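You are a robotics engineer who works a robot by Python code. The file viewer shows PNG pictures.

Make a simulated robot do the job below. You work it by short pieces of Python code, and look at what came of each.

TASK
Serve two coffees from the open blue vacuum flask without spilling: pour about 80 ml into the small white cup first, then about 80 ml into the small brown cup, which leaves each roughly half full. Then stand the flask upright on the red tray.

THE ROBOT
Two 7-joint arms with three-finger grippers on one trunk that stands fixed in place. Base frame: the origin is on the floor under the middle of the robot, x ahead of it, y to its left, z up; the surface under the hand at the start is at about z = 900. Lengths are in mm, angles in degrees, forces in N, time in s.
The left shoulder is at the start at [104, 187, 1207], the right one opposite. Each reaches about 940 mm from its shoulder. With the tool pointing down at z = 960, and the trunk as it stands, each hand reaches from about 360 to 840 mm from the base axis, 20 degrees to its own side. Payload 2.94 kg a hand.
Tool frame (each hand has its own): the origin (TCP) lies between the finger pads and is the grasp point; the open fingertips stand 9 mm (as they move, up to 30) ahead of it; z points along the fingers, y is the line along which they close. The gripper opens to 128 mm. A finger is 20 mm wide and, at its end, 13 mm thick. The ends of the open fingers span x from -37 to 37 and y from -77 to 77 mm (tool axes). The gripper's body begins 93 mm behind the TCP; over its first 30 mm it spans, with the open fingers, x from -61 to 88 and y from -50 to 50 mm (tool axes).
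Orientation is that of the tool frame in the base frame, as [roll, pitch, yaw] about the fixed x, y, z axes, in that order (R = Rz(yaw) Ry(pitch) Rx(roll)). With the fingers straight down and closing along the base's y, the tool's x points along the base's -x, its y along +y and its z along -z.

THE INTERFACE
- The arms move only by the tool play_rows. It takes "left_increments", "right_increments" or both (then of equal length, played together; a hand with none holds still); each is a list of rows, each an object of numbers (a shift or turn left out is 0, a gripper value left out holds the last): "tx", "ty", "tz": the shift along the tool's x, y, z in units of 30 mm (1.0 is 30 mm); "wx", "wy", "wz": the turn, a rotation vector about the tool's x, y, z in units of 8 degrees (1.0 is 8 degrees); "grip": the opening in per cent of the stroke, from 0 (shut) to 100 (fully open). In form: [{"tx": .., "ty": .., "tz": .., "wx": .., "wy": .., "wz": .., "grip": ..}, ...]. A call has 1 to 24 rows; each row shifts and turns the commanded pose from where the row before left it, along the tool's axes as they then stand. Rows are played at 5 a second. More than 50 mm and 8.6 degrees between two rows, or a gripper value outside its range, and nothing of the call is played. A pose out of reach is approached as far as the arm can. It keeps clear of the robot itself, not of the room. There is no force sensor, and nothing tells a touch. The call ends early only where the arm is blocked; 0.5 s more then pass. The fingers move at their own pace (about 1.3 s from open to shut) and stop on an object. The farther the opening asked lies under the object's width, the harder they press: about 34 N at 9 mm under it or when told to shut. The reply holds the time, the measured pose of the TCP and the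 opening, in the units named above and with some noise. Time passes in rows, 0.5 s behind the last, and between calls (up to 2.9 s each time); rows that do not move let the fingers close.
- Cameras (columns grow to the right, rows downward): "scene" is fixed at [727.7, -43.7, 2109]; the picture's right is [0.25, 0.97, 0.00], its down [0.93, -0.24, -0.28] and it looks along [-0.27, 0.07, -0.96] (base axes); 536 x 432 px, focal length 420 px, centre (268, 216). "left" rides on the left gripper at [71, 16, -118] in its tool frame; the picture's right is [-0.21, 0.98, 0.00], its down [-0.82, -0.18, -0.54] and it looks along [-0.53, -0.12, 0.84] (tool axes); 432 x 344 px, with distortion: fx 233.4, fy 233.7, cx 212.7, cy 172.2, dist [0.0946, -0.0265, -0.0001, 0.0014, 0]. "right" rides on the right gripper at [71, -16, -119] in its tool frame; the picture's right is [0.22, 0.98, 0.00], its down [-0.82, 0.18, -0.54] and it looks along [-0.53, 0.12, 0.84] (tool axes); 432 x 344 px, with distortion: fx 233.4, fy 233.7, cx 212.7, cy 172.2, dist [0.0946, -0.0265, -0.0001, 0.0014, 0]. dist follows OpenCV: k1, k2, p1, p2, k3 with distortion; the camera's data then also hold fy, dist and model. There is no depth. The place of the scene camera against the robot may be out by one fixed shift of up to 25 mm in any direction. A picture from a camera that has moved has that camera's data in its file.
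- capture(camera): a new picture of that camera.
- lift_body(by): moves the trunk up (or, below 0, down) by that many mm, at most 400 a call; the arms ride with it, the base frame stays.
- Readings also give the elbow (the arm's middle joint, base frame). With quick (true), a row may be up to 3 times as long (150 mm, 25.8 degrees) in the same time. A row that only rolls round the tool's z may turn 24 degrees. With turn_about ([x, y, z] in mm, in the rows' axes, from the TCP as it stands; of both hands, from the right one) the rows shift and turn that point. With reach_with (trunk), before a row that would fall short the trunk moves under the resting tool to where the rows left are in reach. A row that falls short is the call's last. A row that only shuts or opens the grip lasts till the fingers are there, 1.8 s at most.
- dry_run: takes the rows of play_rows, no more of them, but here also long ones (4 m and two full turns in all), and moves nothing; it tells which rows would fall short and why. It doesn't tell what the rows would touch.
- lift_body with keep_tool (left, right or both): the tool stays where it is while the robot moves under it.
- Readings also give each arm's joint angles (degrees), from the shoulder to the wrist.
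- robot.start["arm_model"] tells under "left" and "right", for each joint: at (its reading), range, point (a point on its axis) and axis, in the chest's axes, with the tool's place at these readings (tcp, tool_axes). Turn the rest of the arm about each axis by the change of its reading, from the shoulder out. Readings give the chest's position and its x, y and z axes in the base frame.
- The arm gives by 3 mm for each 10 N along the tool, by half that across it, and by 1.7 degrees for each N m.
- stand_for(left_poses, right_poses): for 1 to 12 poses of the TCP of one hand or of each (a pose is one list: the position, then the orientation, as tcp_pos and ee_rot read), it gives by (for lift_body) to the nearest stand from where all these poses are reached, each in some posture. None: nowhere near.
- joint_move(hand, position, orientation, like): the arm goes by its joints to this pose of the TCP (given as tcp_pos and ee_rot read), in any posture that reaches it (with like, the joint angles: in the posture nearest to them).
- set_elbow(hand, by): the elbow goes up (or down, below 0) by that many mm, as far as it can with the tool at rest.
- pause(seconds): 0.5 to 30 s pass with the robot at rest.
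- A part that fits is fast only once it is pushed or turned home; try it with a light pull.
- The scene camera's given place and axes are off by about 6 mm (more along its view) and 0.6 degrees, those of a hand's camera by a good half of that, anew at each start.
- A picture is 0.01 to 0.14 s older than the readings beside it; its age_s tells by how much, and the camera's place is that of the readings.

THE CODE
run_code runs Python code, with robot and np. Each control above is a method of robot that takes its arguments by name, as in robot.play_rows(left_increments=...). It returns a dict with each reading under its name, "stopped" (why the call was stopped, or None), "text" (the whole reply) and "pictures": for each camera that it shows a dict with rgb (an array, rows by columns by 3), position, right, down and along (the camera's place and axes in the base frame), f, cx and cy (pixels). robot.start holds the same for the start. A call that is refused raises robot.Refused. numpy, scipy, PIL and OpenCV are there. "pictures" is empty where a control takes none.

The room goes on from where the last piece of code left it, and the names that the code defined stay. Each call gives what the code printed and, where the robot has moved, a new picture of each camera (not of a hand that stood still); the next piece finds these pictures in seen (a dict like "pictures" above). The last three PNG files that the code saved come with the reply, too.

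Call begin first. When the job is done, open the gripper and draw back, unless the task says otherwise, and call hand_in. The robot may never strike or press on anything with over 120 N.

Request:
begin()

```text
The code runs in /workdir/runs/start0.
time: 0.0
left_tcp_pos: [589.7, 146.4, 1283.5]
left_ee_rot: [179.9, 0.0, -180.0]
left_grip_width: 127.9
left_joint angles: [139.9, 64.8, -71.5, 78.9, -68.1, 115.2, -128.5]
left_elbow: [380.3, 363.3, 1368.9]
right_tcp_pos: [439.1, -212.9, 1271.8]
right_ee_rot: [179.8, 0.1, 179.9]
right_grip_width: 128.0
right_joint angles: [138.0, 87.3, -63.6, 110.1, -54.6, 115.2, -115.9]
right_elbow: [284.7, -469.4, 1349.0]
trunk travel left (down, up): [-400.0, 147.0]
chest position: [55.5, 0.9, 1191.5]
chest axes: [[0.8757, 0.0, -0.4829], [0.0, 1.0, 0.0], [0.4829, 0.0, 0.8757]]
at 0 s; pictures: scene, right, left
```

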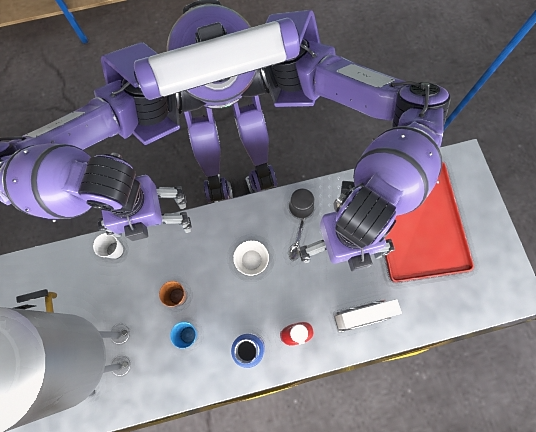

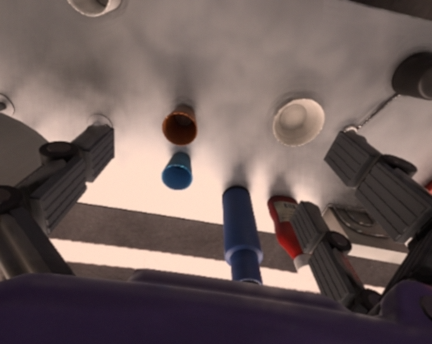

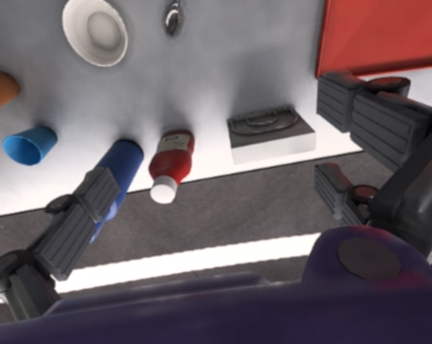

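```python
import json
from PIL import Image
s=robot.start
for k,v in s.items():
    if k not in('pictures','text'): print(k, v)
for c,p in s['pictures'].items():
    print(c,{k:v for k,v in p.items() if k!='rgb'})
    Image.fromarray(p['rgb']).resize((p['rgb'].shape[1]*3,p['rgb'].shape[0]*3),Image.LANCZOS).save(f'{c}.png')
```

```text
stopped None
time 0.0
left_tcp_pos [589.7, 146.4, 1283.5]
left_ee_rot [179.9, 0.0, -180.0]
left_grip_width 127.9
left_joint angles [139.9, 64.8, -71.5, 78.9, -68.1, 115.2, -128.5]
left_elbow [380.3, 363.3, 1368.9]
right_tcp_pos [439.1, -212.9, 1271.8]
right_ee_rot [179.8, 0.1, 179.9]
right_grip_width 128.0
right_joint angles [138.0, 87.3, -63.6, 110.1, -54.6, 115.2, -115.9]
right_elbow [284.7, -469.4, 1349.0]
trunk travel left (down, up) [-400.0, 147.0]
chest position [55.5, 0.9, 1191.5]
chest axes [[0.8757, 0.0, -0.4829], [0.0, 1.0, 0.0], [0.4829, 0.0, 0.8757]]
arm_model {'left': {'at': [139.86, 64.76, -71.49, 78.91, -68.13, 115.16, -128.5], 'range': [[-66.0, 170.0], [-23.0, 147.0], [-147.0, 147.0], [2.0, 144.0], [-164.0, 164.0], [-115.0, 115.0], [-172.0, 172.0]], 'point': [[20.0, 125.6, 0.0], [33.9, 187.3, 36.3], [81.4, 247.7, 114.0], [198.8, 362.6, 311.3], [241.9, 308.4, 399.3], [307.7, 146.6, 546.6], [334.3, 146.6, 498.4]], 'axis': [[0.0, -0.9553, -0.2955], [-0.7645, -0.1905, 0.6159], [-0.435, -0.5527, -0.7109], [0.876, -0.0769, -0.4762], [-0.2883, 0.708, -0.6447], [0.6852, 0.6229, 0.3775], [-0.4828, 0.0003, 0.8758]], 'slides': [False, False, False, False, False, False, False], 'tcp': [422.6, 146.6, 338.2], 'tool_axes': [[-0.8758, -0.0005, -0.4828], [-0.0003, 1.0, -0.0005], [0.4828, -0.0003, -0.8758]]}, 'right': {'at': [138.04, 87.28, -63.64, 110.11, -54.57, 115.16, -115.89], 'range': [[-66.0, 170.0], [-23.0, 147.0], [-147.0, 147.0], [2.0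, 144.0], [-164.0, 164.0], [-115.0, 115.0], [-172.0, 172.0]], 'point': [[20.0, -125.6, 0.0], [34.4, -187.5, 35.9], [59.3, -277.4, 92.7], [124.6, -469.6, 249.9], [148.9, -400.3, 334.4], [181.0, -214.5, 463.4], [207.6, -214.4, 415.3]], 'axis': [[0.0, -0.9553, 0.2955], [0.7436, -0.1976, -0.6388], [0.2276, -0.8235, 0.5197], [-0.9454, -0.0591, 0.3205], [0.1407, 0.8131, 0.5649], [-0.7876, 0.4377, -0.4338], [0.4832, 0.0018, -0.8755]], 'slides': [False, False, False, False, False, False, False], 'tcp': [296.0, -214.1, 255.1], 'tool_axes': [[-0.8755, 0.0011, -0.4832], [0.0001, 1.0, 0.0021], [0.4832, 0.0018, -0.8755]]}}
scene {'position': array([ 727.7,  -43.7, 2109. ]), 'right': array([0.2494, 0.9684, 0.    ]), 'down': array([ 0.9286, -0.2392, -0.2836]), 'along': array([-0.2747,  0.0707, -0.9589]), 'f': 419.9, 'cx': 268.0, 'cy': 216.0, 'age_s': 0.104}
right {'position': array([ 367.1, -230.4, 1390.4]), 'right': array([-0.2143,  0.9767,  0.0026]), 'down': array([0.8213, 0.1789, 0.5417]), 'along': array([ 0.5286,  0.1182, -0.8405]), 'f': 233.4, 'cx': 212.7, 'cy': 172.2, 'fy': 233.7, 'dist': array([ 0.0946, -0.0265, -0.0001,  0.0014,  0.    ]), 'model': 'radial', 'age_s': 0.117}
left {'position': array([ 518.2,  160.6, 1401.3]), 'right': array([ 2.134e-01,  9.769e-01, -5.000e-04]), 'down': array([ 0.8214, -0.1792,  0.5414]), 'along': array([ 0.5289, -0.116 , -0.8407]), 'f': 233.4, 'cx': 212.7, 'cy': 172.2, 'fy': 233.7, 'dist': array([ 0.0946, -0.0265, -0.0001,  0.0014,  0.    ]), 'model': 'radial', 'age_s': 0.119}
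at 0 s; pictures: scene.png, right.png, left.png
```

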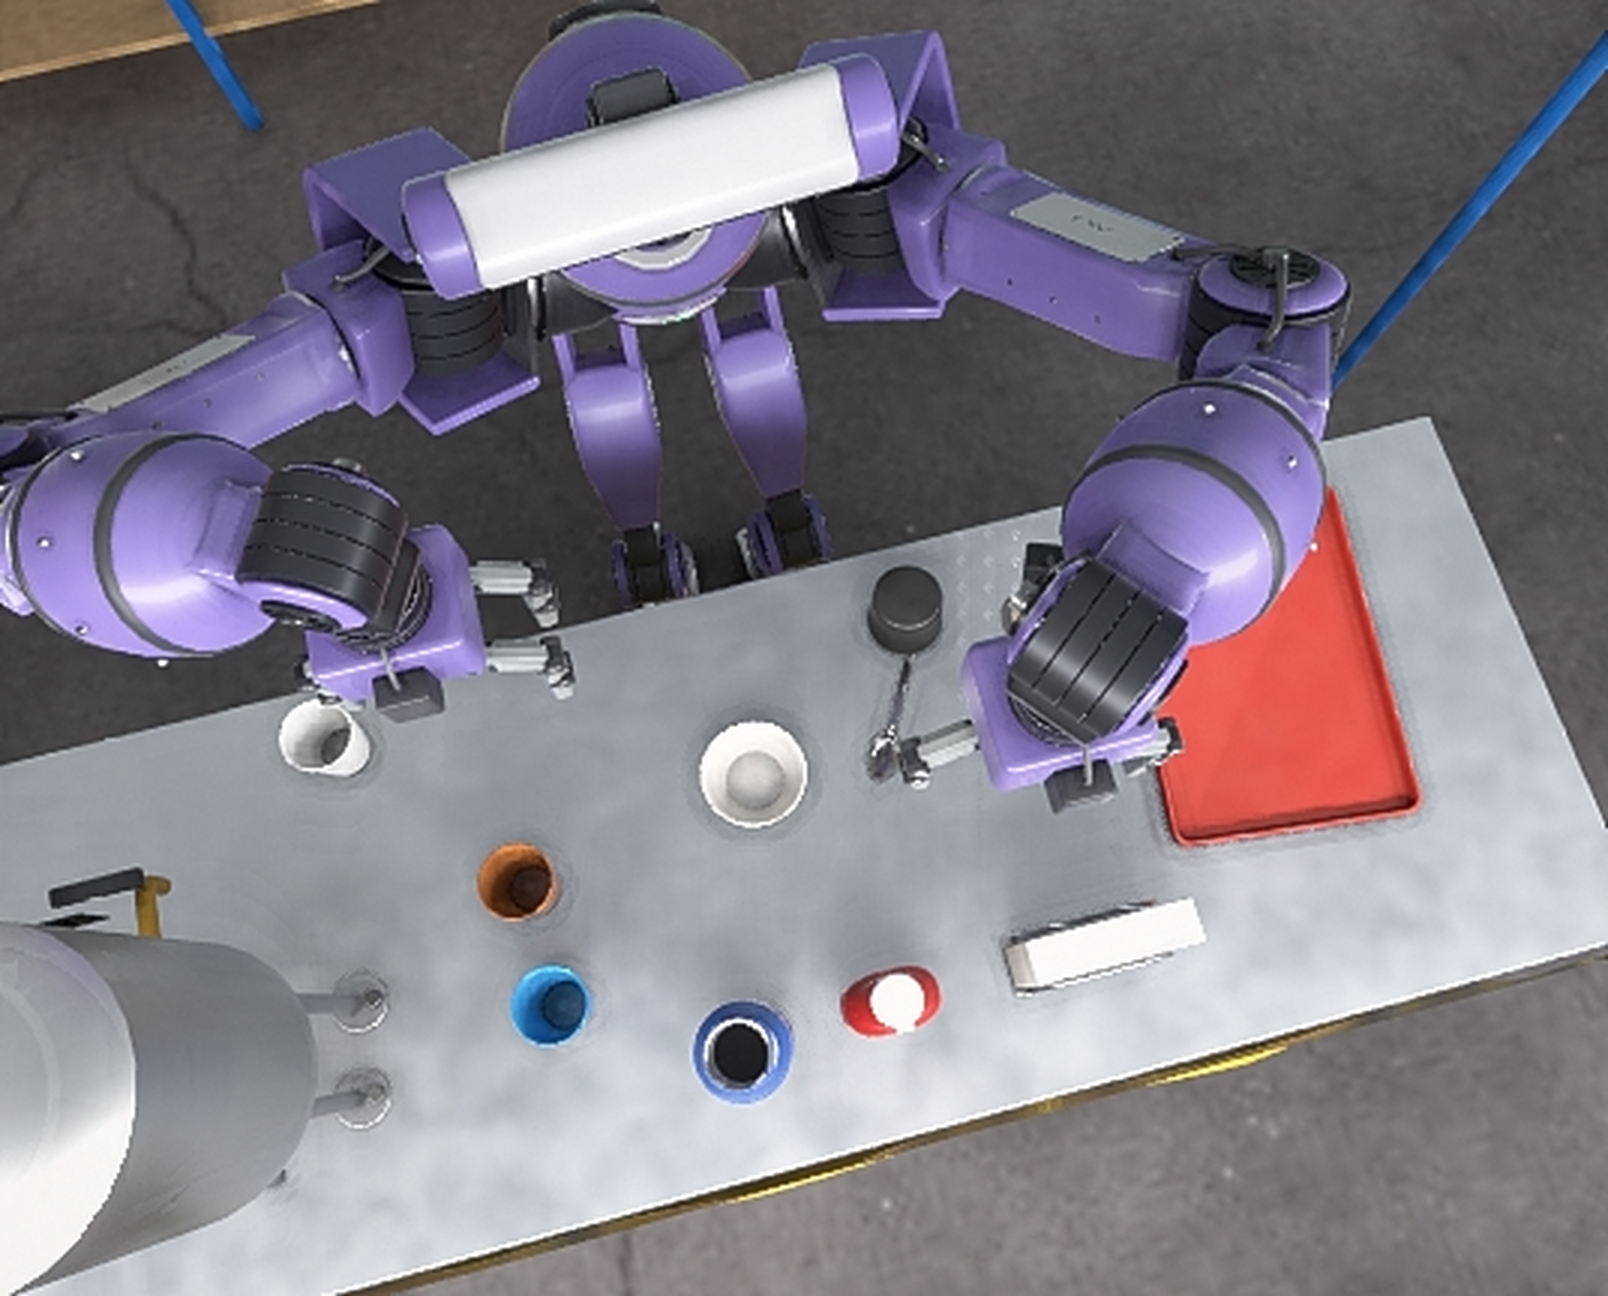

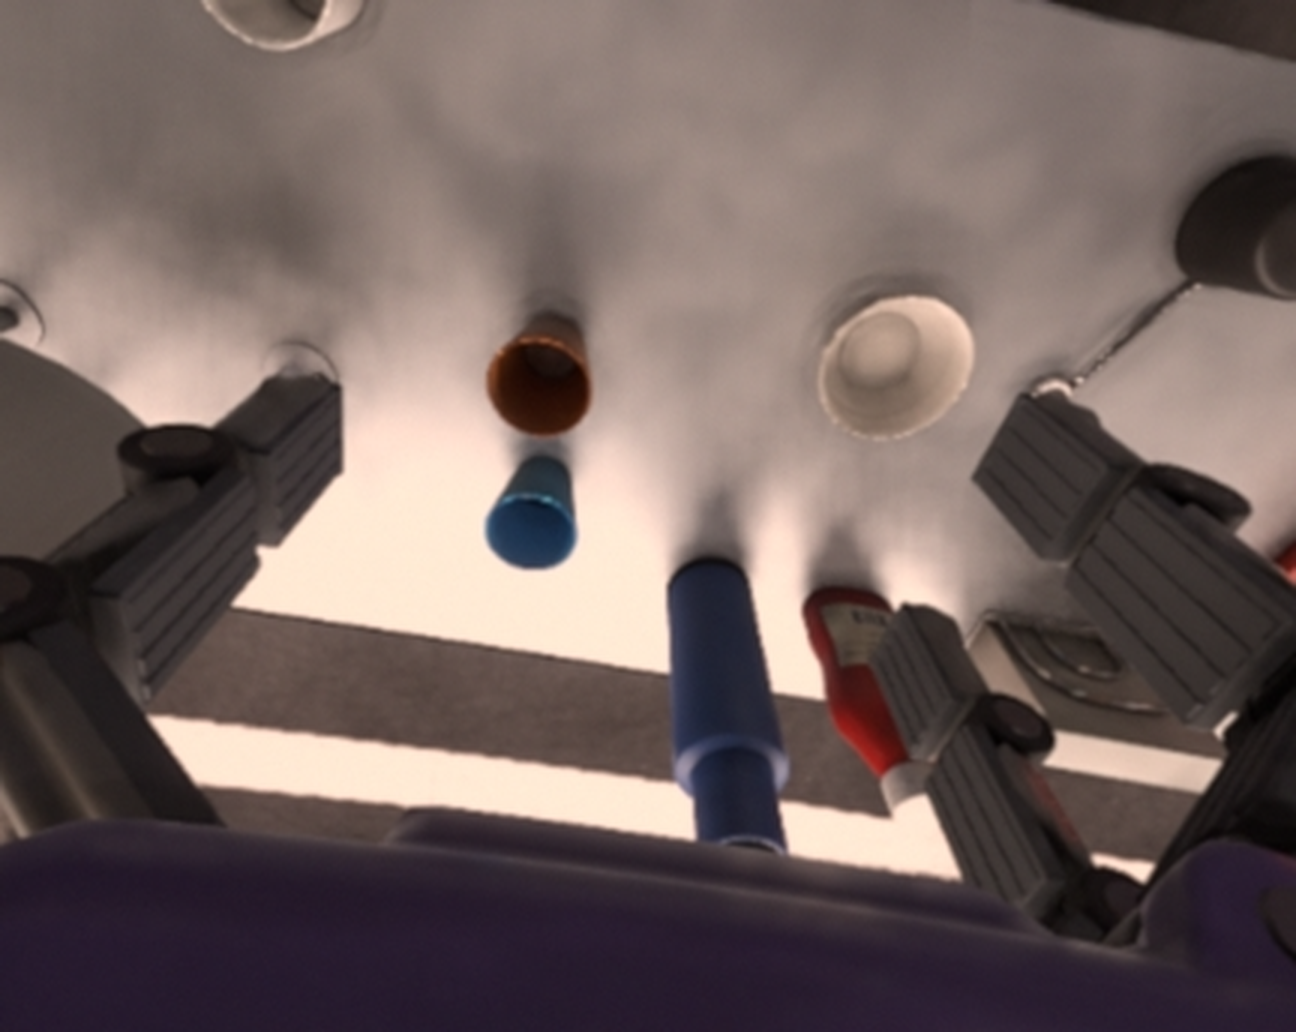

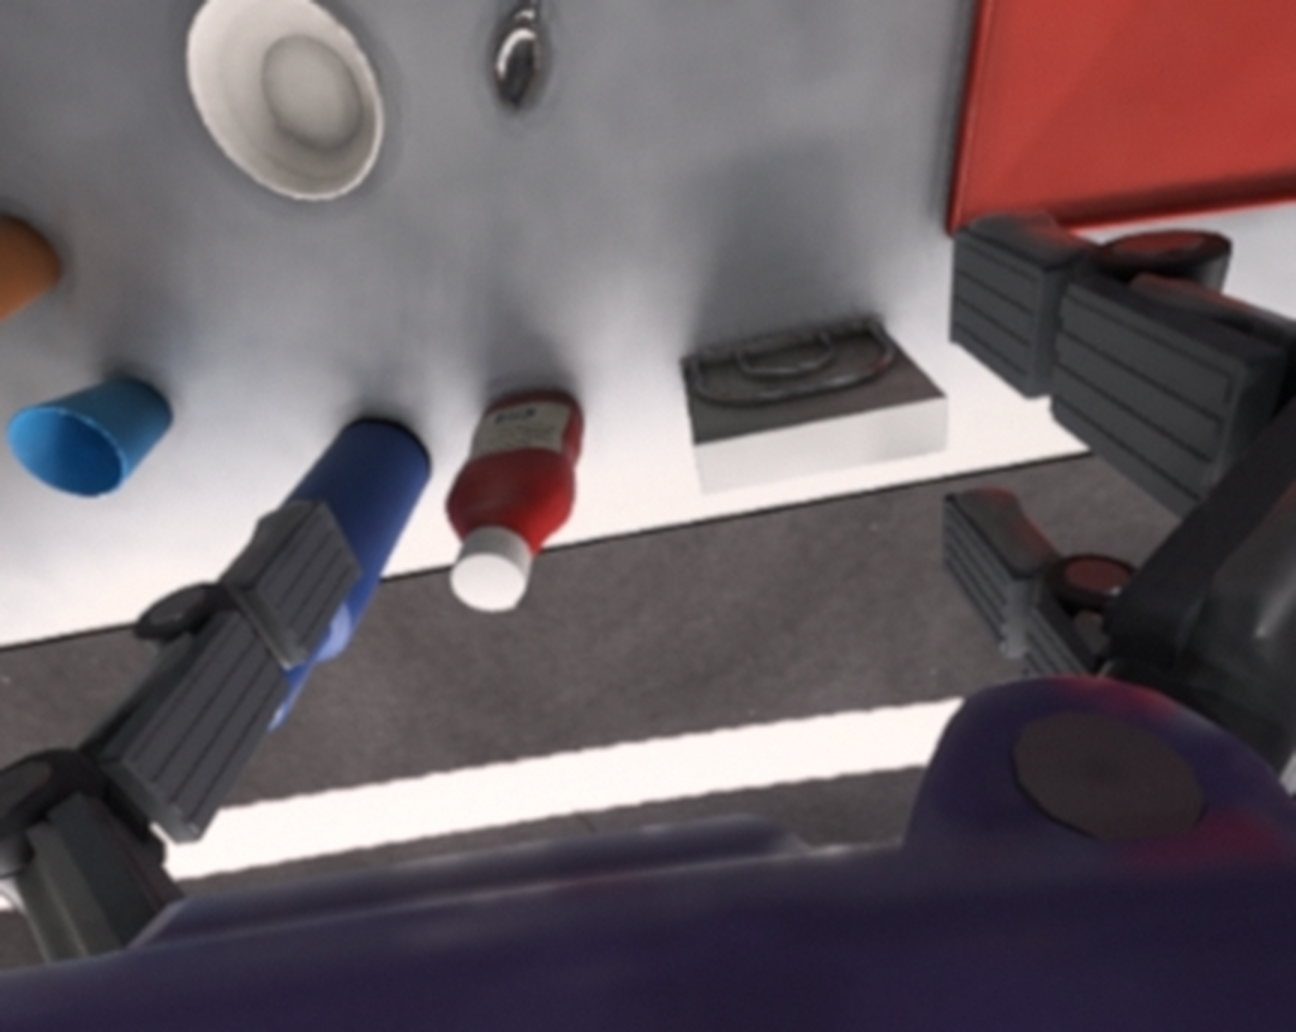

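```python
import cv2, time
from scipy.spatial.transform import Rotation as Rot
np.set_printoptions(precision=2,suppress=True,linewidth=160)
def camR(p): return np.array([p['right'],p['down'],p['along']],float)
def Kd(p):
    return np.array([[p['f'],0,p['cx']],[0,p.get('fy',p['f']),p['cy']],[0,0,1.]]), np.array(p.get('dist',np.zeros(5)),float)
def ray(p,u,v):
    K,d=Kd(p)
    n=cv2.undistortPoints(np.array([[[u,v]]],float),K,d)[0,0]
    r=camR(p).T@np.array([n[0],n[1],1]); return np.array(p['position'],float), r/np.linalg.norm(r)
def proj(p,X):
    X=np.atleast_2d(np.array(X,float)); K,d=Kd(p)
    Xc=(X-np.array(p['position']))@camR(p).T
    uv,_=cv2.projectPoints(Xc.reshape(-1,1,3),np.zeros(3),np.zeros(3),K,d)
    return uv.reshape(-1,2)
def onz(p,u,v,z):
    o,r=ray(p,u,v); return o+r*(z-o[2])/r[2]
def tri(obs):
    A=np.zeros((3,3));b=np.zeros(3);L=[]
    for p,u,v in obs:
        o,r=ray(p,u,v);M=np.eye(3)-np.outer(r,r);A+=M;b+=M@o;L.append((o,M))
    X=np.linalg.solve(A,b); return X,[round(float(np.linalg.norm(M@(X-o))),1) for o,M in L]
P0=robot.start['pictures'];S,Rr,Lf=P0['scene'],P0['right'],P0['left']
def t3(*obs): return tri([(p,u/3-1/3,v/3-1/3) for p,u,v in obs])
print('brown rim',t3((S,516,881),(Rr,539,385)))
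print('blue rim',t3((S,549,1004),(Rr,531,532),(Lf,66,449)),t3((Rr,531,532),(Lf,66,449)))
print('bowl rim',t3((S,753,773),(Rr,896,366),(Lf,285,90)),t3((Rr,896,366),(Lf,285,90)))
print('ketchup top',t3((S,897,1000),(Lf,490,579)))
print('flask top',t3((S,740,1054),(Rr,750,862)))
print('flask base front',t3((Rr,708,560),(Lf,385,420)))
for n,(u,v) in dict(white=(316,738),brown=(516,881),blue=(549,1004)).items():
    print(n,onz(S,u/3,v/3,980))
for n,(u,v) in dict(tray1=(1180,843),tray2=(1420,803),tray3=(1335,490),lid=(906,615),edge1=(0,765),edge2=(1428,418),edge3=(350,1290),edge4=(1608,945),foot1=(360,1000),foot2=(360,1097)).items():
    print(n,onz(S,u/3,v/3,905))
```

```text
brown rim (array([ 546.44, -258.62,  975.31]), [4.3, 4.3])
blue rim (array([ 655.77, -249.78,  977.75]), [5.3, 5.2, 2.1]) (array([ 651.55, -244.63,  983.14]), [0.5, 0.5])
bowl rim (array([497.34, -31.74, 945.2 ]), [4.0, 3.1, 1.1]) (array([496.29, -29.75, 946.84]), [0.7, 0.7])
ketchup top (array([ 730.45,   29.97, 1097.18]), [1.0, 1.0])
flask top (array([ 735.41,  -89.62, 1152.22]), [5.7, 5.7])
flask base front (array([711.8 , -89.46, 886.44]), [2.6, 2.6])
white [ 376.06 -414.45  980.  ]
brown [ 549.13 -261.32  980.  ]
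blue [ 659.51 -253.33  980.  ]
tray1 [659.85 343.77 905.  ]
tray2 [681.08 580.01 905.  ]
tray3 [354.71 619.91 905.  ]
lid [374.86 152.92 905.  ]
edge1 [ 302.88 -739.77  905.  ]
edge2 [302.04 744.81 905.  ]
edge3 [ 846.28 -480.4   905.  ]
edge4 [849.08 698.56 905.  ]
foot1 [ 608.1  -435.08  905.  ]
foot2 [ 691.78 -447.94  905.  ]
at 0 s; pictures: none, as the robot has not moved
```

```python
from scipy.optimize import least_squares
AM=robot.start['arm_model']
ST={k:v for k,v in robot.start.items() if k not in('pictures','text','arm_model')}
def upd(r):
    for k,v in r.items():
        if k not in('pictures','text'): ST[k]=v
    if r.get('stopped'): print('STOPPED',r['stopped'])
    return r
def E2R(e): return Rot.from_euler('xyz',e,degrees=True).as_matrix()
def R2E(R): return Rot.from_matrix(R).as_euler('xyz',degrees=True)
def RV(v): return Rot.from_rotvec(np.radians(np.array(v,float))).as_matrix()
def pose(h): return np.array(ST[h+'_tcp_pos'],float),E2R(ST[h+'_ee_rot'])
def chest(): return np.array(ST['chest position'],float),np.array(ST['chest axes'],float).T
def fk(h,q,ch=None):
    m=AM[h];R=np.eye(3);t=np.zeros(3);pts=[]
    for i in range(7):
        a=np.array(m['axis'][i]);a=a/np.linalg.norm(a);p=np.array(m['point'][i])
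        pts.append(R@p+t)
        Ri=RV(a*(q[i]-m['at'][i]));ti=p-Ri@p
        t=R@ti+t;R=R@Ri
    c,C=ch or chest()
    return C@(R@np.array(m['tcp'])+t)+c, C@R@np.array(m['tool_axes']).T, np.array(pts)@C.T+c
for h in('left','right'):
    p,R,pts=fk(h,ST[h+'_joint angles']);print(p,R2E(R));print(pts)
def ik(h,p,R,q0,ch=None,w=0.02,margin=2):
    rg=np.array(AM[h]['range']);lo=rg[:,0]+margin;hi=rg[:,1]-margin
    q0=np.clip(np.array(q0,float),lo+1e-3,hi-1e-3)
    def f(q):
        pp,RR,_=fk(h,q,ch)
        return np.r_[pp-p,4*np.degrees(Rot.from_matrix(R.T@RR).as_rotvec()),w*(q-q0)]
    s=least_squares(f,q0,bounds=(lo,hi),max_nfev=60)
    e=f(s.x);return s.x,np.linalg.norm(e[:3]),np.linalg.norm(e[3:6])/4
def interp(p0,R0,p1,R1,mm=30,deg=6,nmin=1,ease=False):
    rv=Rot.from_matrix(R0.T@R1).as_rotvec();k=1.5 if ease else 1
    n=max(nmin,int(np.ceil(k*max(np.linalg.norm(p1-p0)/mm,np.degrees(np.linalg.norm(rv))/deg))))
    out=[]
    for i in range(1,n+1):
        s=i/n
        if ease: s=s*s*(3-2*s)
        out.append((p0+(p1-p0)*s,R0@Rot.from_rotvec(rv*s).as_matrix()))
    return out
def torows(p,R,poses):
    rows=[]
    for p1,R1 in poses:
        t=R.T@(p1-p)/30;w=np.degrees(Rot.from_matrix(R.T@R1).as_rotvec())/8
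        rows.append(dict(tx=float(t[0]),ty=float(t[1]),tz=float(t[2]),wx=float(w[0]),wy=float(w[1]),wz=float(w[2])));p,R=p1,R1
    return rows
def play(h,rows,**kw):
    r=None
    for i in range(0,len(rows),24):
        r=upd(robot.play_rows(**{h+'_increments':rows[i:i+24]},**kw))
        if r.get('stopped'): print(r['text']);break
    return r
def show(h): print(h,'t',ST['time'],ST[h+'_tcp_pos'],ST[h+'_ee_rot'],'grip',ST[h+'_grip_width'],'q',ST[h+'_joint angles'],'elb',ST[h+'_elbow'])
def goto(h,p1,R1=None,mm=35,deg=7,ease=False,**kw):
    p,R=pose(h);R1=R if R1 is None else R1;p1=np.array(p1,float)
    r=play(h,torows(p,R,interp(p,R,p1,R1,mm,deg,ease=ease)),**kw)
    p,R=pose(h);show(h);print('  err',p-p1,np.degrees(Rot.from_matrix(R@R1.T).as_rotvec()));return r
def dry(h,wps):
    p,R=pose(h)
    r=robot.dry_run(**{h+'_increments':torows(p,R,[(np.array(a,float),b) for a,b in wps])});print(r['text']);return r
def cap(c):
    r=upd(robot.capture(camera=c));return r['pictures'][c]
def save(p,name,box=None,k=3,gam=1.0):
    a=p['rgb'] if isinstance(p,dict) else p
    if gam!=1: a=(255*(a/255.)**gam).astype(np.uint8)
    im=Image.fromarray(a)
    if box: im=im.crop(box)
    im.resize((im.width*k,im.height*k),Image.BICUBIC).save(name)
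def tool(yaw,pitch,roll=0):
    # fingers toward azimuth yaw, pitched down by pitch; roll 0: camera (tool x) on top
    z=np.array([np.cos(np.radians(yaw))*np.cos(np.radians(pitch)),np.sin(np.radians(yaw))*np.cos(np.radians(pitch)),-np.sin(np.radians(pitch))])
    y=np.array([np.sin(np.radians(yaw)),-np.cos(np.radians(yaw)),0]);x=np.cross(y,z)
    return np.c_[x,y,z]@RV([0,0,roll])
print(R2E(tool(0,90,180)),R2E(tool(0,0,0)),tool(0,0,0))
save(S,'a.png',(200,300,330,390),9);save(S,'b.png',(70,210,220,360),8)
```

```text
[ 588.69  147.85 1283.97] [-179.98   -0.01 -179.95]
[[  73.01  126.5  1181.84]
 [ 102.71  188.2  1206.93]
 [ 181.76  248.65 1252.08]
 [ 379.7   363.68 1368.27]
 [ 459.94  309.55 1424.59]
 [ 588.73  147.87 1521.95]
 [ 588.75  147.87 1466.9 ]]
[ 437.96 -213.52 1271.95] [179.92   0.03 179.91]
[[  73.01 -124.7  1181.84]
 [ 102.97 -186.6  1206.31]
 [ 152.18 -276.53 1244.  ]
 [ 285.22 -468.8  1350.06]
 [ 347.34 -399.55 1412.35]
 [ 437.82 -213.83 1509.89]
 [ 437.89 -213.75 1454.93]]
solution.py:74: UserWarning: Gimbal lock detected. Setting third angle to zero since it is not possible to uniquely determine all angles.
[-180.    0. -180.] [180. -90.   0.] [[ 0.  0.  1.]
 [ 0. -1.  0.]
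 [ 1.  0.  0.]]
at 0 s; pictures: a.png, b.png
```

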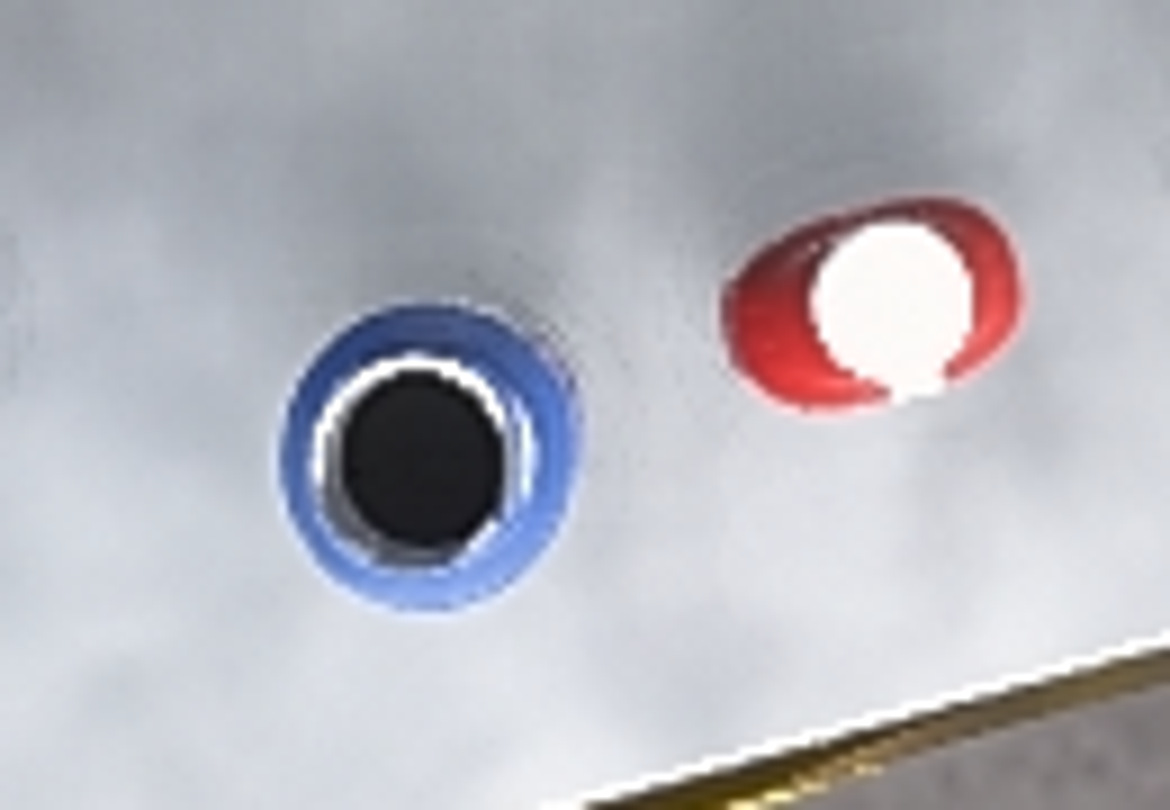

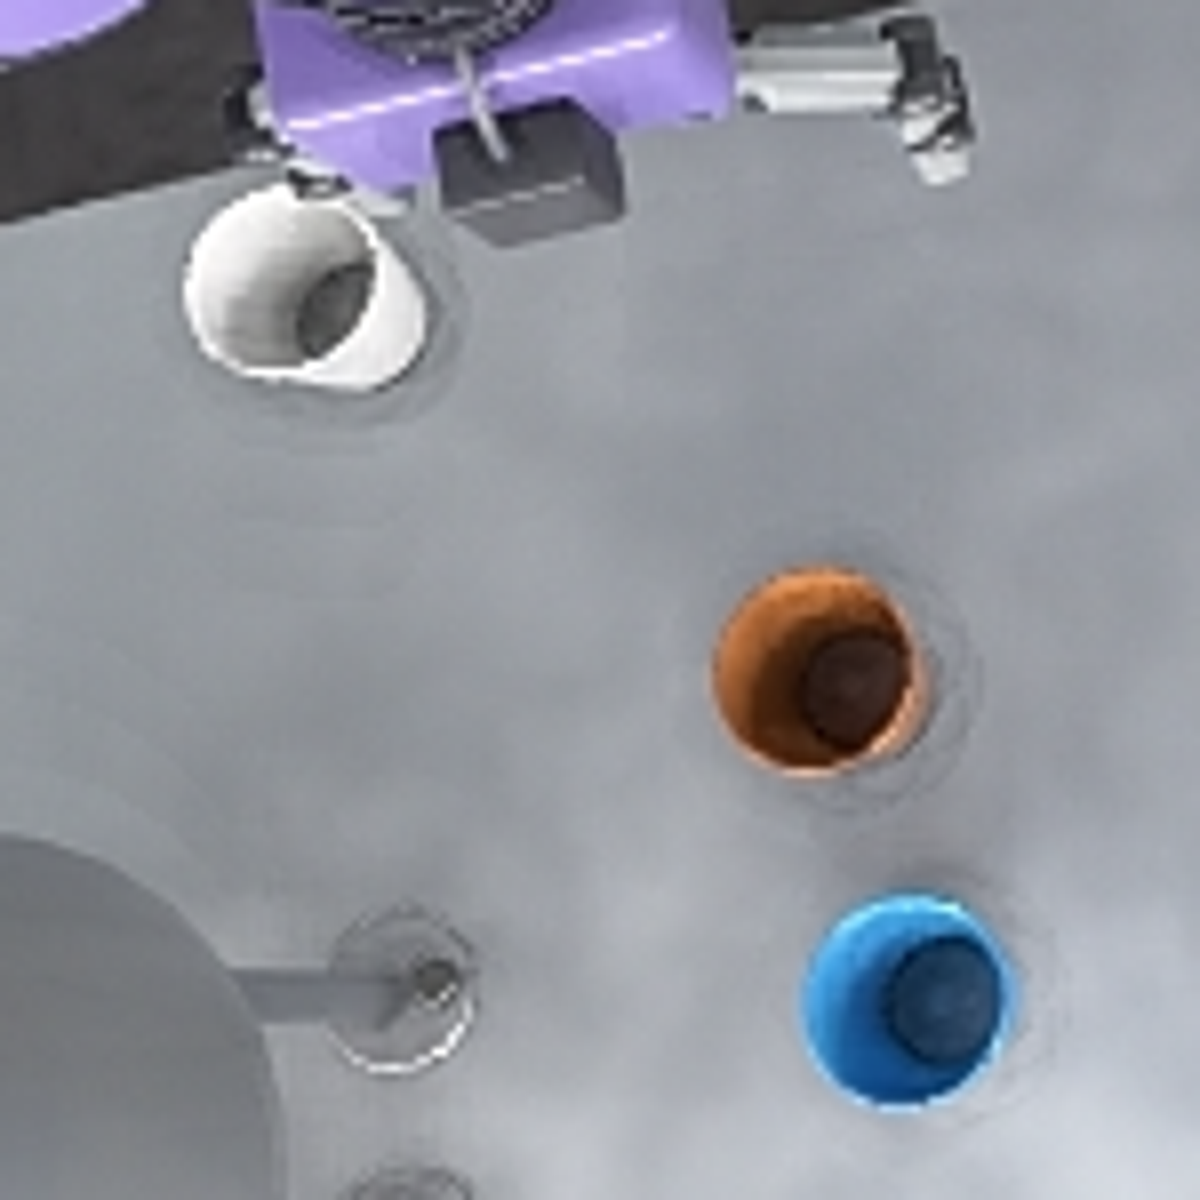

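```python
import warnings; warnings.filterwarnings('ignore')
def sim(h,poses,q0=None,verbose=True):
    q=np.array(ST[h+'_joint angles'] if q0 is None else q0,float);out=[]
    for p,R in poses:
        q,e,a=ik(h,np.array(p,float),R,q);out.append((q,e,a))
        if verbose: print(np.array(p).round(0),q.round(0),round(e,1),round(a,1),'elb',fk(h,q)[2][3].round(0))
    return out
T=(np.array([390,-300,1200.]),tool(-45,90,180))
sim('right',interp(*pose('right'),*T,60,15))
dry('right',[T])
```

```text
[ 423. -242. 1248.] [ 137.   94.  -66.  115.  -55.  113. -104.] 0.0 0.0 elb [ 251. -493. 1339.]
[ 406. -271. 1224.] [135. 101. -67. 120. -56. 111. -94.] 0.0 0.0 elb [ 214. -513. 1327.]
[ 390. -300. 1200.] [133. 108. -69. 124. -57. 109. -84.] 0.0 0.0 elb [ 174. -528. 1315.]
every row is in reach
at 0 s; pictures: scene
```

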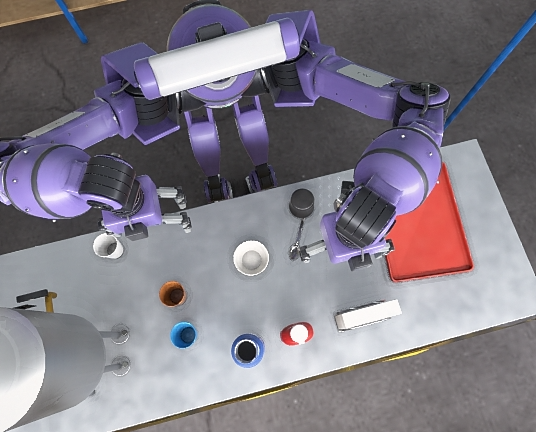

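```python
goto('right',*T)
R1=cap('right');save(R1,'a.png',gam=0.8)
```

```text
right t 1.9 [390.1, -301.3, 1201.2] [-179.9, 0.2, 134.9] grip 128.0 q [130.8, 108.3, -65.8, 123.8, -56.6, 108.9, -83.3] elb [172.5, -527.3, 1310.3]
  err [ 0.1 -1.3  1.2] [-0.21 -0.07 -0.1 ]
at 2 s; pictures: scene, right, a.png
```

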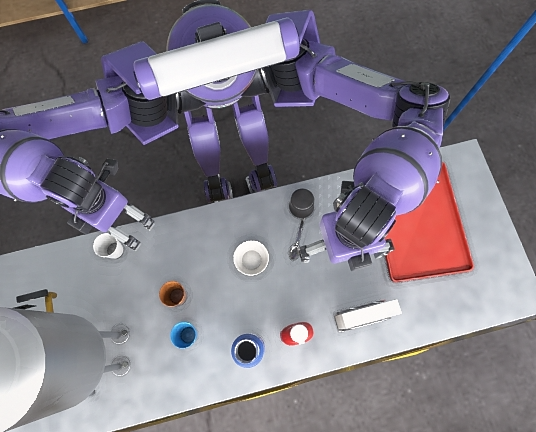

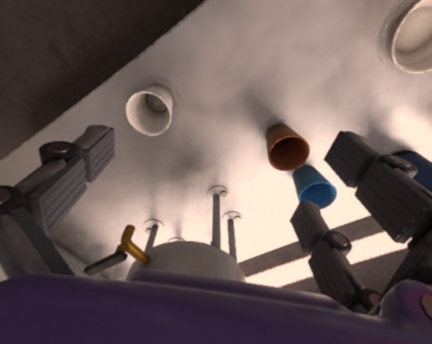

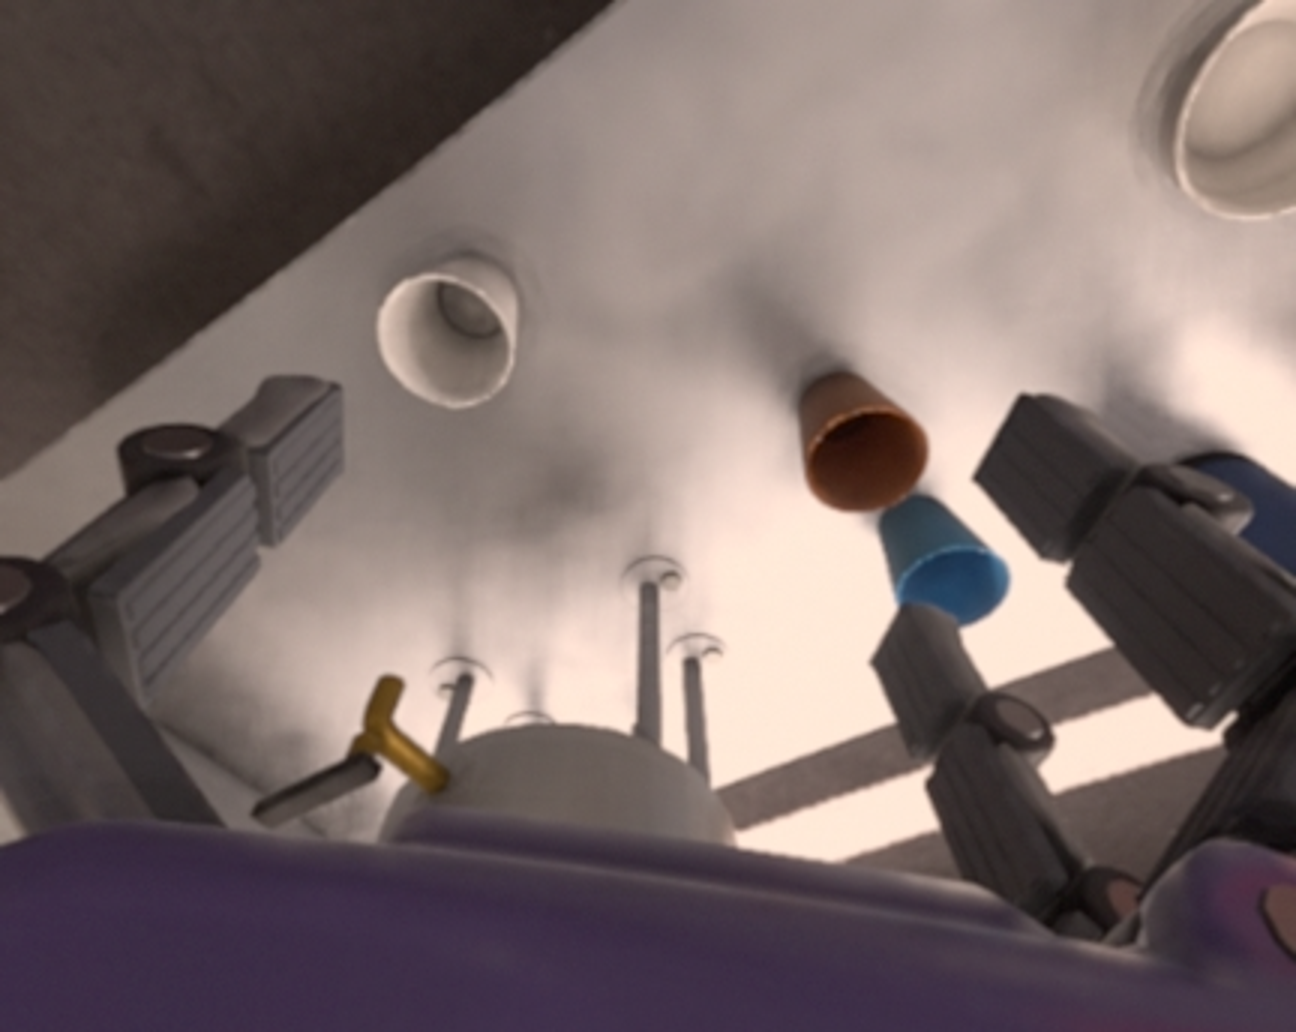

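```python
print('white rim',t3((S,316,738),(R1,447,339)))
print('brown rim',t3((Rr,539,385),(R1,866,459)))
print('blue rim',t3((Rr,531,532),(Lf,66,449),(R1,953,583)))
print('tap tip',t3((S,165,885),(R1,390,682)))
print('tap elbow',t3((S,148,884),(R1,376,735)))
print('tap root',t3((S,152,935),(R1,438,783)))
print('lever end',t3((S,52,898),(R1,258,815)))
print('foot1',t3((S,362,1000),(R1,654,578)))
print('foot2',t3((S,362,1097),(R1,696,652)))
print('foot3',onz(R1,462/3,678/3,900),onz(R1,530/3,728/3,900))
for z in (1030,1060,1090):
    print(z,[onz(S,u/3,v/3,z).round(0) for u,v in[(200,945),(290,990),(318,1060),(290,1160),(220,1220)]])
    print(z,[onz(R1,u/3,v/3,z).round(0) for u,v in[(400,800),(470,735),(560,724),(660,750),(730,830)]])
for z in (1300,1400): print(z,[onz(S,u/3,v/3,z).round(0) for u,v in[(0,922),(90,970),(135,1080),(90,1210),(0,1290)]])
print('table edge',[onz(R1,u/3,v/3,900).round(0) for u,v in[(0,478),(300,258),(612,0)]])
```

```text
white rim (array([ 374.08, -412.8 ,  973.05]), [4.5, 4.5])
brown rim (array([ 541.07, -255.88,  986.99]), [2.3, 2.3])
blue rim (array([ 652.39, -246.42,  981.18]), [1.9, 0.4, 1.7])
tap tip (array([ 490.91, -529.54, 1048.52]), [2.7, 2.7])
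tap elbow (array([ 494.13, -527.61, 1081.86]), [2.5, 2.5])
tap root (array([ 536.55, -525.71, 1084.76]), [4.1, 4.1])
lever end (array([ 491.03, -592.89, 1101.32]), [2.6, 2.6])
foot1 (array([ 607.39, -432.39,  900.85]), [2.9, 2.9])
foot2 (array([ 691.36, -445.21,  898.96]), [3.6, 3.6])
foot3 [ 611.46 -619.01  900.  ] [ 690.54 -608.66  900.  ]
1030 [array([ 543., -517., 1030.]), array([ 598., -449., 1030.]), array([ 659., -435., 1030.]), array([ 729., -467., 1030.]), array([ 759., -527., 1030.])]
1030 [array([ 586., -612., 1030.]), array([ 563., -535., 1030.]), array([ 585., -484., 1030.]), array([ 637., -446., 1030.]), array([ 730., -448., 1030.])]
1060 [array([ 548., -504., 1060.]), array([ 602., -438., 1060.]), array([ 661., -424., 1060.]), array([ 729., -455., 1060.]), array([ 758., -513., 1060.])]
1060 [array([ 559., -576., 1060.]), array([ 539., -507., 1060.]), array([ 558., -461., 1060.]), array([ 605., -427., 1060.]), array([ 688., -428., 1060.])]
1090 [array([ 554., -491., 1090.]), array([ 605., -427., 1090.]), array([ 663., -413., 1090.]), array([ 729., -444., 1090.]), array([ 757., -500., 1090.])]
1090 [array([ 532., -540., 1090.]), array([ 514., -479., 1090.]), array([ 532., -438., 1090.]), array([ 573., -408., 1090.]), array([ 647., -409., 1090.])]
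1300 [array([ 544., -519., 1300.]), array([ 588., -467., 1300.]), array([ 660., -446., 1300.]), array([ 726., -480., 1300.]), array([ 757., -534., 1300.])]
1400 [array([ 567., -460., 1400.]), array([ 605., -414., 1400.]), array([ 668., -397., 1400.]), array([ 727., -426., 1400.]), array([ 753., -474., 1400.])]
table edge [array([ 305., -747.,  900.]), array([ 307., -477.,  900.]), array([ 306., -265.,  900.])]
at 2 s; pictures: none, as the robot has not moved
```

```python
def sim2(h,wps,q0=None,p0=None,mm=60,deg=20,verbose=True):
    p,R=p0 or pose(h);ps=[]
    for a,b in wps:
        a=np.array(a,float);ps+=interp(p,R,a,b,mm,deg);p,R=a,b
    return sim(h,ps,q0,verbose)
W=[([590,130,1283],tool(-20,80,110)),([620,60,1283],tool(-35,62,0)),([715,-70,1240],tool(-35,58,0))]
sim2('left',W)
W=[([590,130,1283],tool(-20,80,-110)),([620,60,1283],tool(-35,62,0)),([715,-70,1240],tool(-35,58,0))]
sim2('left',W);
```

```text
[ 590.  141. 1283.] [ 141.   66.  -73.   82.  -67.  111. -111.] 0.0 0.0 elb [ 373.  371. 1371.]
[ 590.  136. 1283.] [142.  68. -74.  85. -68. 107. -93.] 0.0 0.0 elb [ 366.  379. 1374.]
[ 590.  130. 1283.] [143.  69. -75.  88. -69. 104. -75.] 0.0 0.0 elb [ 360.  384. 1378.]
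[ 596.  116. 1283.] [143.  69. -76.  88. -67. 100. -57.] 0.0 0.0 elb [ 359.  385. 1378.]
[ 602.  102. 1283.] [143.  70. -77.  89. -66.  95. -38.] 0.0 0.0 elb [ 357.  388. 1378.]
[ 608.   88. 1283.] [144.  71. -78.  91. -67.  90. -18.] 0.0 0.0 elb [ 354.  391. 1379.]
[ 614.   74. 1283.] [145.  71. -79.  93. -68.  84.   3.] 0.0 0.0 elb [ 351.  392. 1382.]
[ 620.   60. 1283.] [146.  71. -81.  96. -71.  80.  25.] 0.0 0.0 elb [ 349.  390. 1387.]
[ 652.   17. 1269.] [145.  64. -82.  91. -74.  77.  26.] 0.0 0.0 elb [ 376.  354. 1385.]
[ 683.  -27. 1254.] [143.  57. -83.  84. -76.  73.  26.] 0.0 0.0 elb [ 399.  314. 1380.]
[ 715.  -70. 1240.] [142.  49. -84.  76. -78.  71.  25.] 0.0 0.0 elb [ 419.  270. 1372.]
[ 590.  143. 1283.] [ 141.   65.  -74.   81.  -69.  113. -146.] 0.0 0.0 elb [ 376.  364. 1374.]
[ 590.  140. 1283.] [ 141.   66.  -72.   83.  -70.  112. -163.] 0.0 0.0 elb [ 376.  368. 1371.]
[ 590.  137. 1283.] [ 134.   66.  -61.   90.  -75.  113. -170.] 14.8 5.2 elb [ 383.  377. 1346.]
[ 590.  133. 1283.] [ 128.   66.  -52.  100.  -78.  113. -170.] 44.5 15.7 elb [ 389.  383. 1324.]
[ 590.  130. 1283.] [ 125.   65.  -46.  108.  -80.  113. -170.] 75.6 26.3 elb [ 395.  381. 1312.]
[ 594.  120. 1283.] [ 128.   63.  -49.  116.  -84.  113. -170.] 105.3 36.3 elb [ 400.  367. 1322.]
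[ 599.  110. 1283.] [ 133.   60.  -55.  125.  -89.  113. -170.] 134.3 45.8 elb [ 403.  349. 1341.]
[ 603.  100. 1283.] [ 168.   64. -145.   86. -162.  -48. -159.] 100.7 50.4 elb [ 319.  353. 1453.]
[ 607.   90. 1283.] [ 168.   60. -145.   80. -162.  -56. -170.] 92.6 48.3 elb [ 327.  332. 1460.]
[ 611.   80. 1283.] [ 144.   34. -145.    4. -162. -113. -170.] 115.6 39.8 elb [ 440.  192. 1348.]
[ 616.   70. 1283.] [ 146.   31. -145.    4. -162. -113. -170.] 114.0 40.6 elb [ 436.  173. 1356.]
[ 620.   60. 1283.] [ 148.   29. -145.    4. -162. -113. -170.] 117.3 46.0 elb [ 432.  154. 1363.]
[ 652.   17. 1269.] [ 147.   25. -145.    4. -162. -113. -170.] 86.0 46.3 elb [ 433.  135. 1354.]
[ 683.  -27. 1254.] [ 145.   22. -145.    4. -162. -105. -170.] 73.9 44.8 elb [ 435.  116. 1340.]
[ 715.  -70. 1240.] [ 144.   19. -145.    4. -162.  -97. -170.] 62.0 43.4 elb [ 437.   99. 1326.]
at 2 s; pictures: none, as the robot has not moved
```

```python
goto('left',[590,130,1283],tool(-20,80,110),deg=8)
goto('left',[620,60,1283],tool(-35,62,0),deg=8)
L1=cap('left')
goto('left',[705,-65,1235],tool(-35,58,0),deg=8)
L2=cap('left')
save(L1,'a.png');save(L2,'b.png',gam=0.7)
```

```text
left t 3.7 [590.1, 130.9, 1284.3] [-170.5, 3.3, -129.5] grip 127.9 q [147.9, 70.0, -82.7, 88.2, -65.9, 100.6, -76.6] elb [350.1, 382.3, 1394.7]
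  err [0.1 0.9 1.3] [-0.14 -0.    0.21]
left t 6.8 [619.0, 58.8, 1282.9] [179.9, -28.3, -34.8] grip 127.9 q [152.7, 71.3, -90.8, 96.6, -67.7, 75.6, 24.1] elb [335.3, 386.1, 1408.2]
  err [-1.  -1.2 -0.1] [-0.24 -0.2   0.15]
left t 8.3 [705.0, -64.7, 1231.9] [-180.0, -31.5, -35.4] grip 127.9 q [145.6, 50.7, -90.7, 79.4, -74.3, 66.7, 25.9] elb [410.4, 276.5, 1387.2]
  err [ 0.   0.3 -3.1] [ 0.29  0.41 -0.4 ]
at 8 s; pictures: scene, left, a.png, b.png
```

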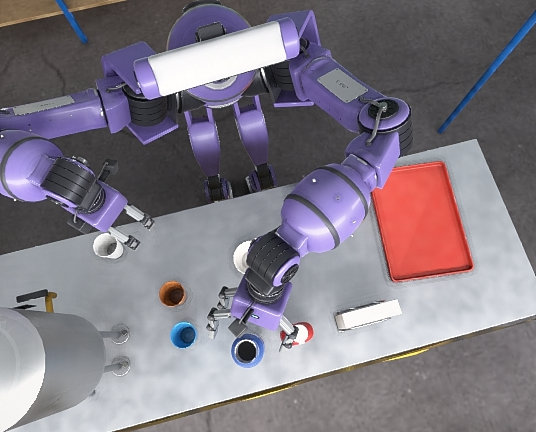

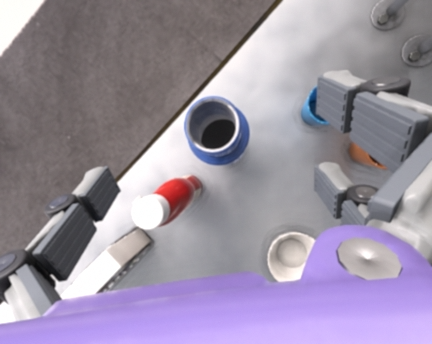

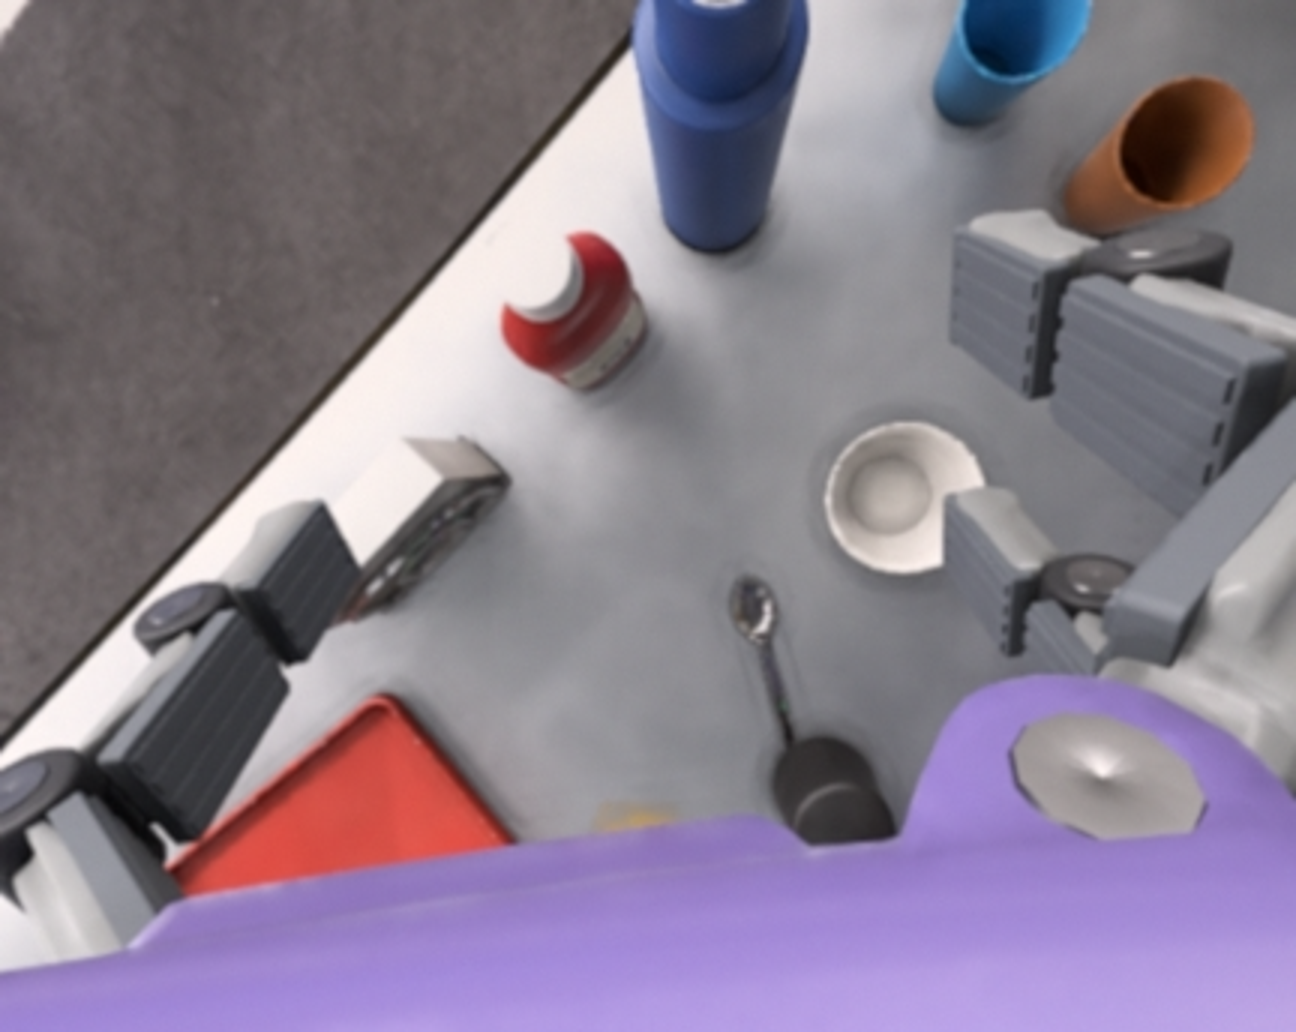

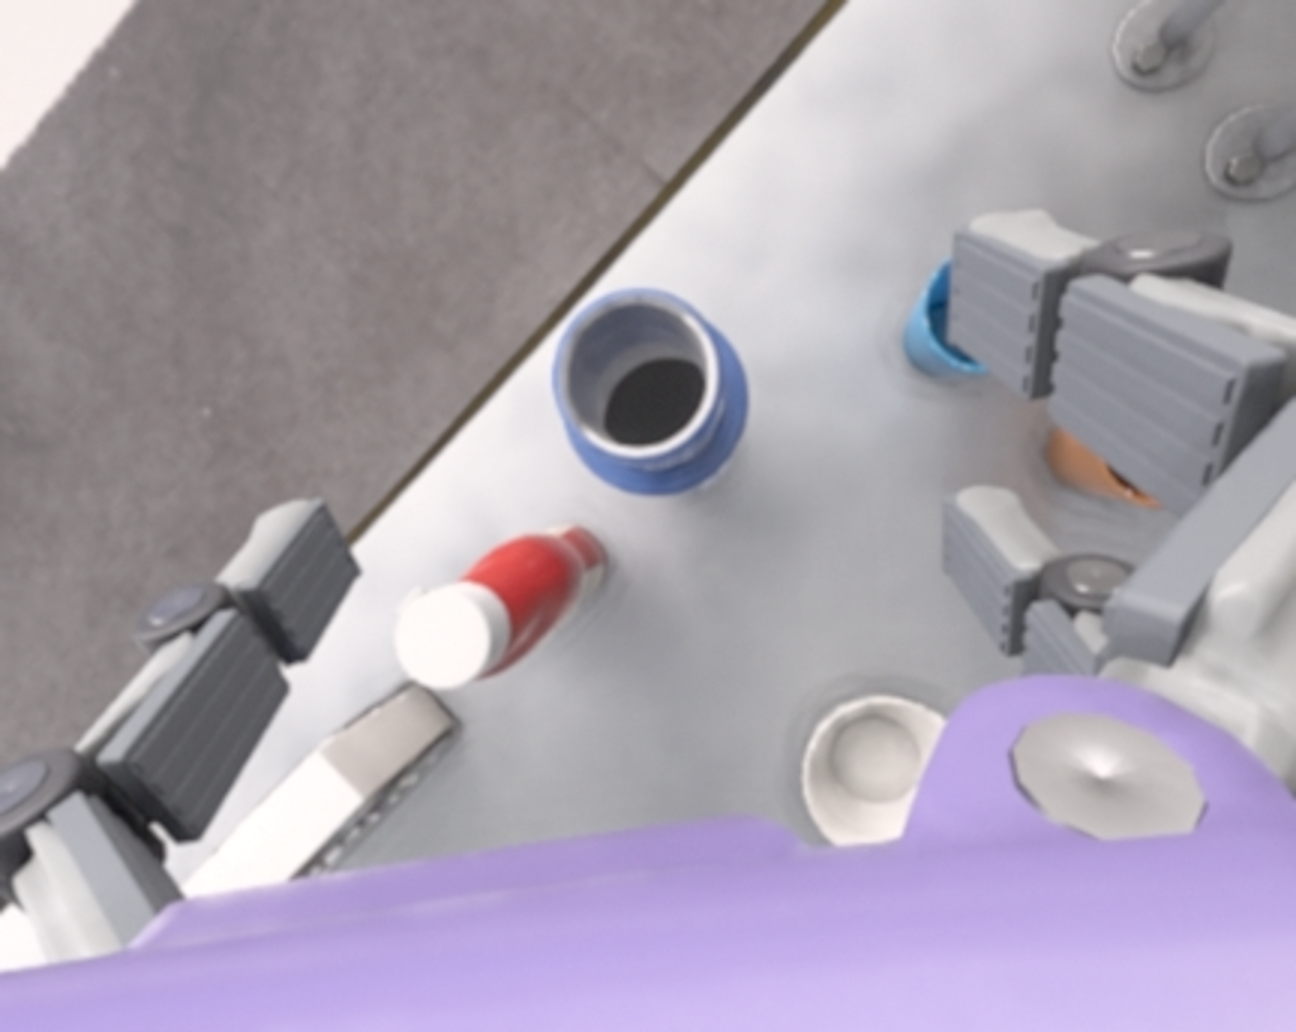

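```python
goto('left',[728,-72,1215],tool(-35,52,0))
L3=cap('left')
goto('left',[735,-110,1215],tool(-35,52,0))
L4=cap('left')
goto('left',[640,-60,1240],tool(-35,35,0))
goto('left',[590,-10,1150],tool(-35,10,0))
L5=cap('left')
save(L3,'a.png',(150,80,290,220),8,0.7);save(L4,'b.png',(120,100,260,240),8,0.7);save(L5,'c.png')
```

```text
left t 9.8 [728.5, -74.9, 1215.4] [179.8, -38.1, -35.2] grip 127.9 q [142.8, 51.6, -91.3, 81.9, -80.2, 57.9, 28.8] elb [416.5, 284.9, 1377.0]
  err [ 0.5 -2.9  0.4] [-0.19  0.01 -0.32]
left t 10.7 [736.0, -108.3, 1215.7] [-179.7, -38.0, -34.9] grip 127.9 q [144.0, 46.1, -92.5, 76.8, -79.6, 58.0, 29.5] elb [422.0, 246.4, 1376.5]
  err [1.  1.7 0.7] [ 0.19 -0.14  0.28]
left t 12.3 [639.5, -59.9, 1242.0] [179.6, -55.1, -34.6] grip 127.9 q [148.7, 66.7, -94.7, 113.8, -105.1, 46.3, 59.9] elb [360.5, 367.8, 1393.8]
  err [-0.5  0.1  2. ] [-0.25  0.05  0.07]
left t 14.2 [590.6, -8.8, 1150.1] [-177.5, -79.9, -37.2] grip 127.9 q [86.2, 70.5, -50.4, 139.0, -163.7, 55.0, 73.2] elb [352.0, 452.6, 1152.0]
  err [0.6 1.2 0.1] [ 0.41 -0.18  0.26]
at 14 s; pictures: scene, left, a.png, b.png, c.png
```

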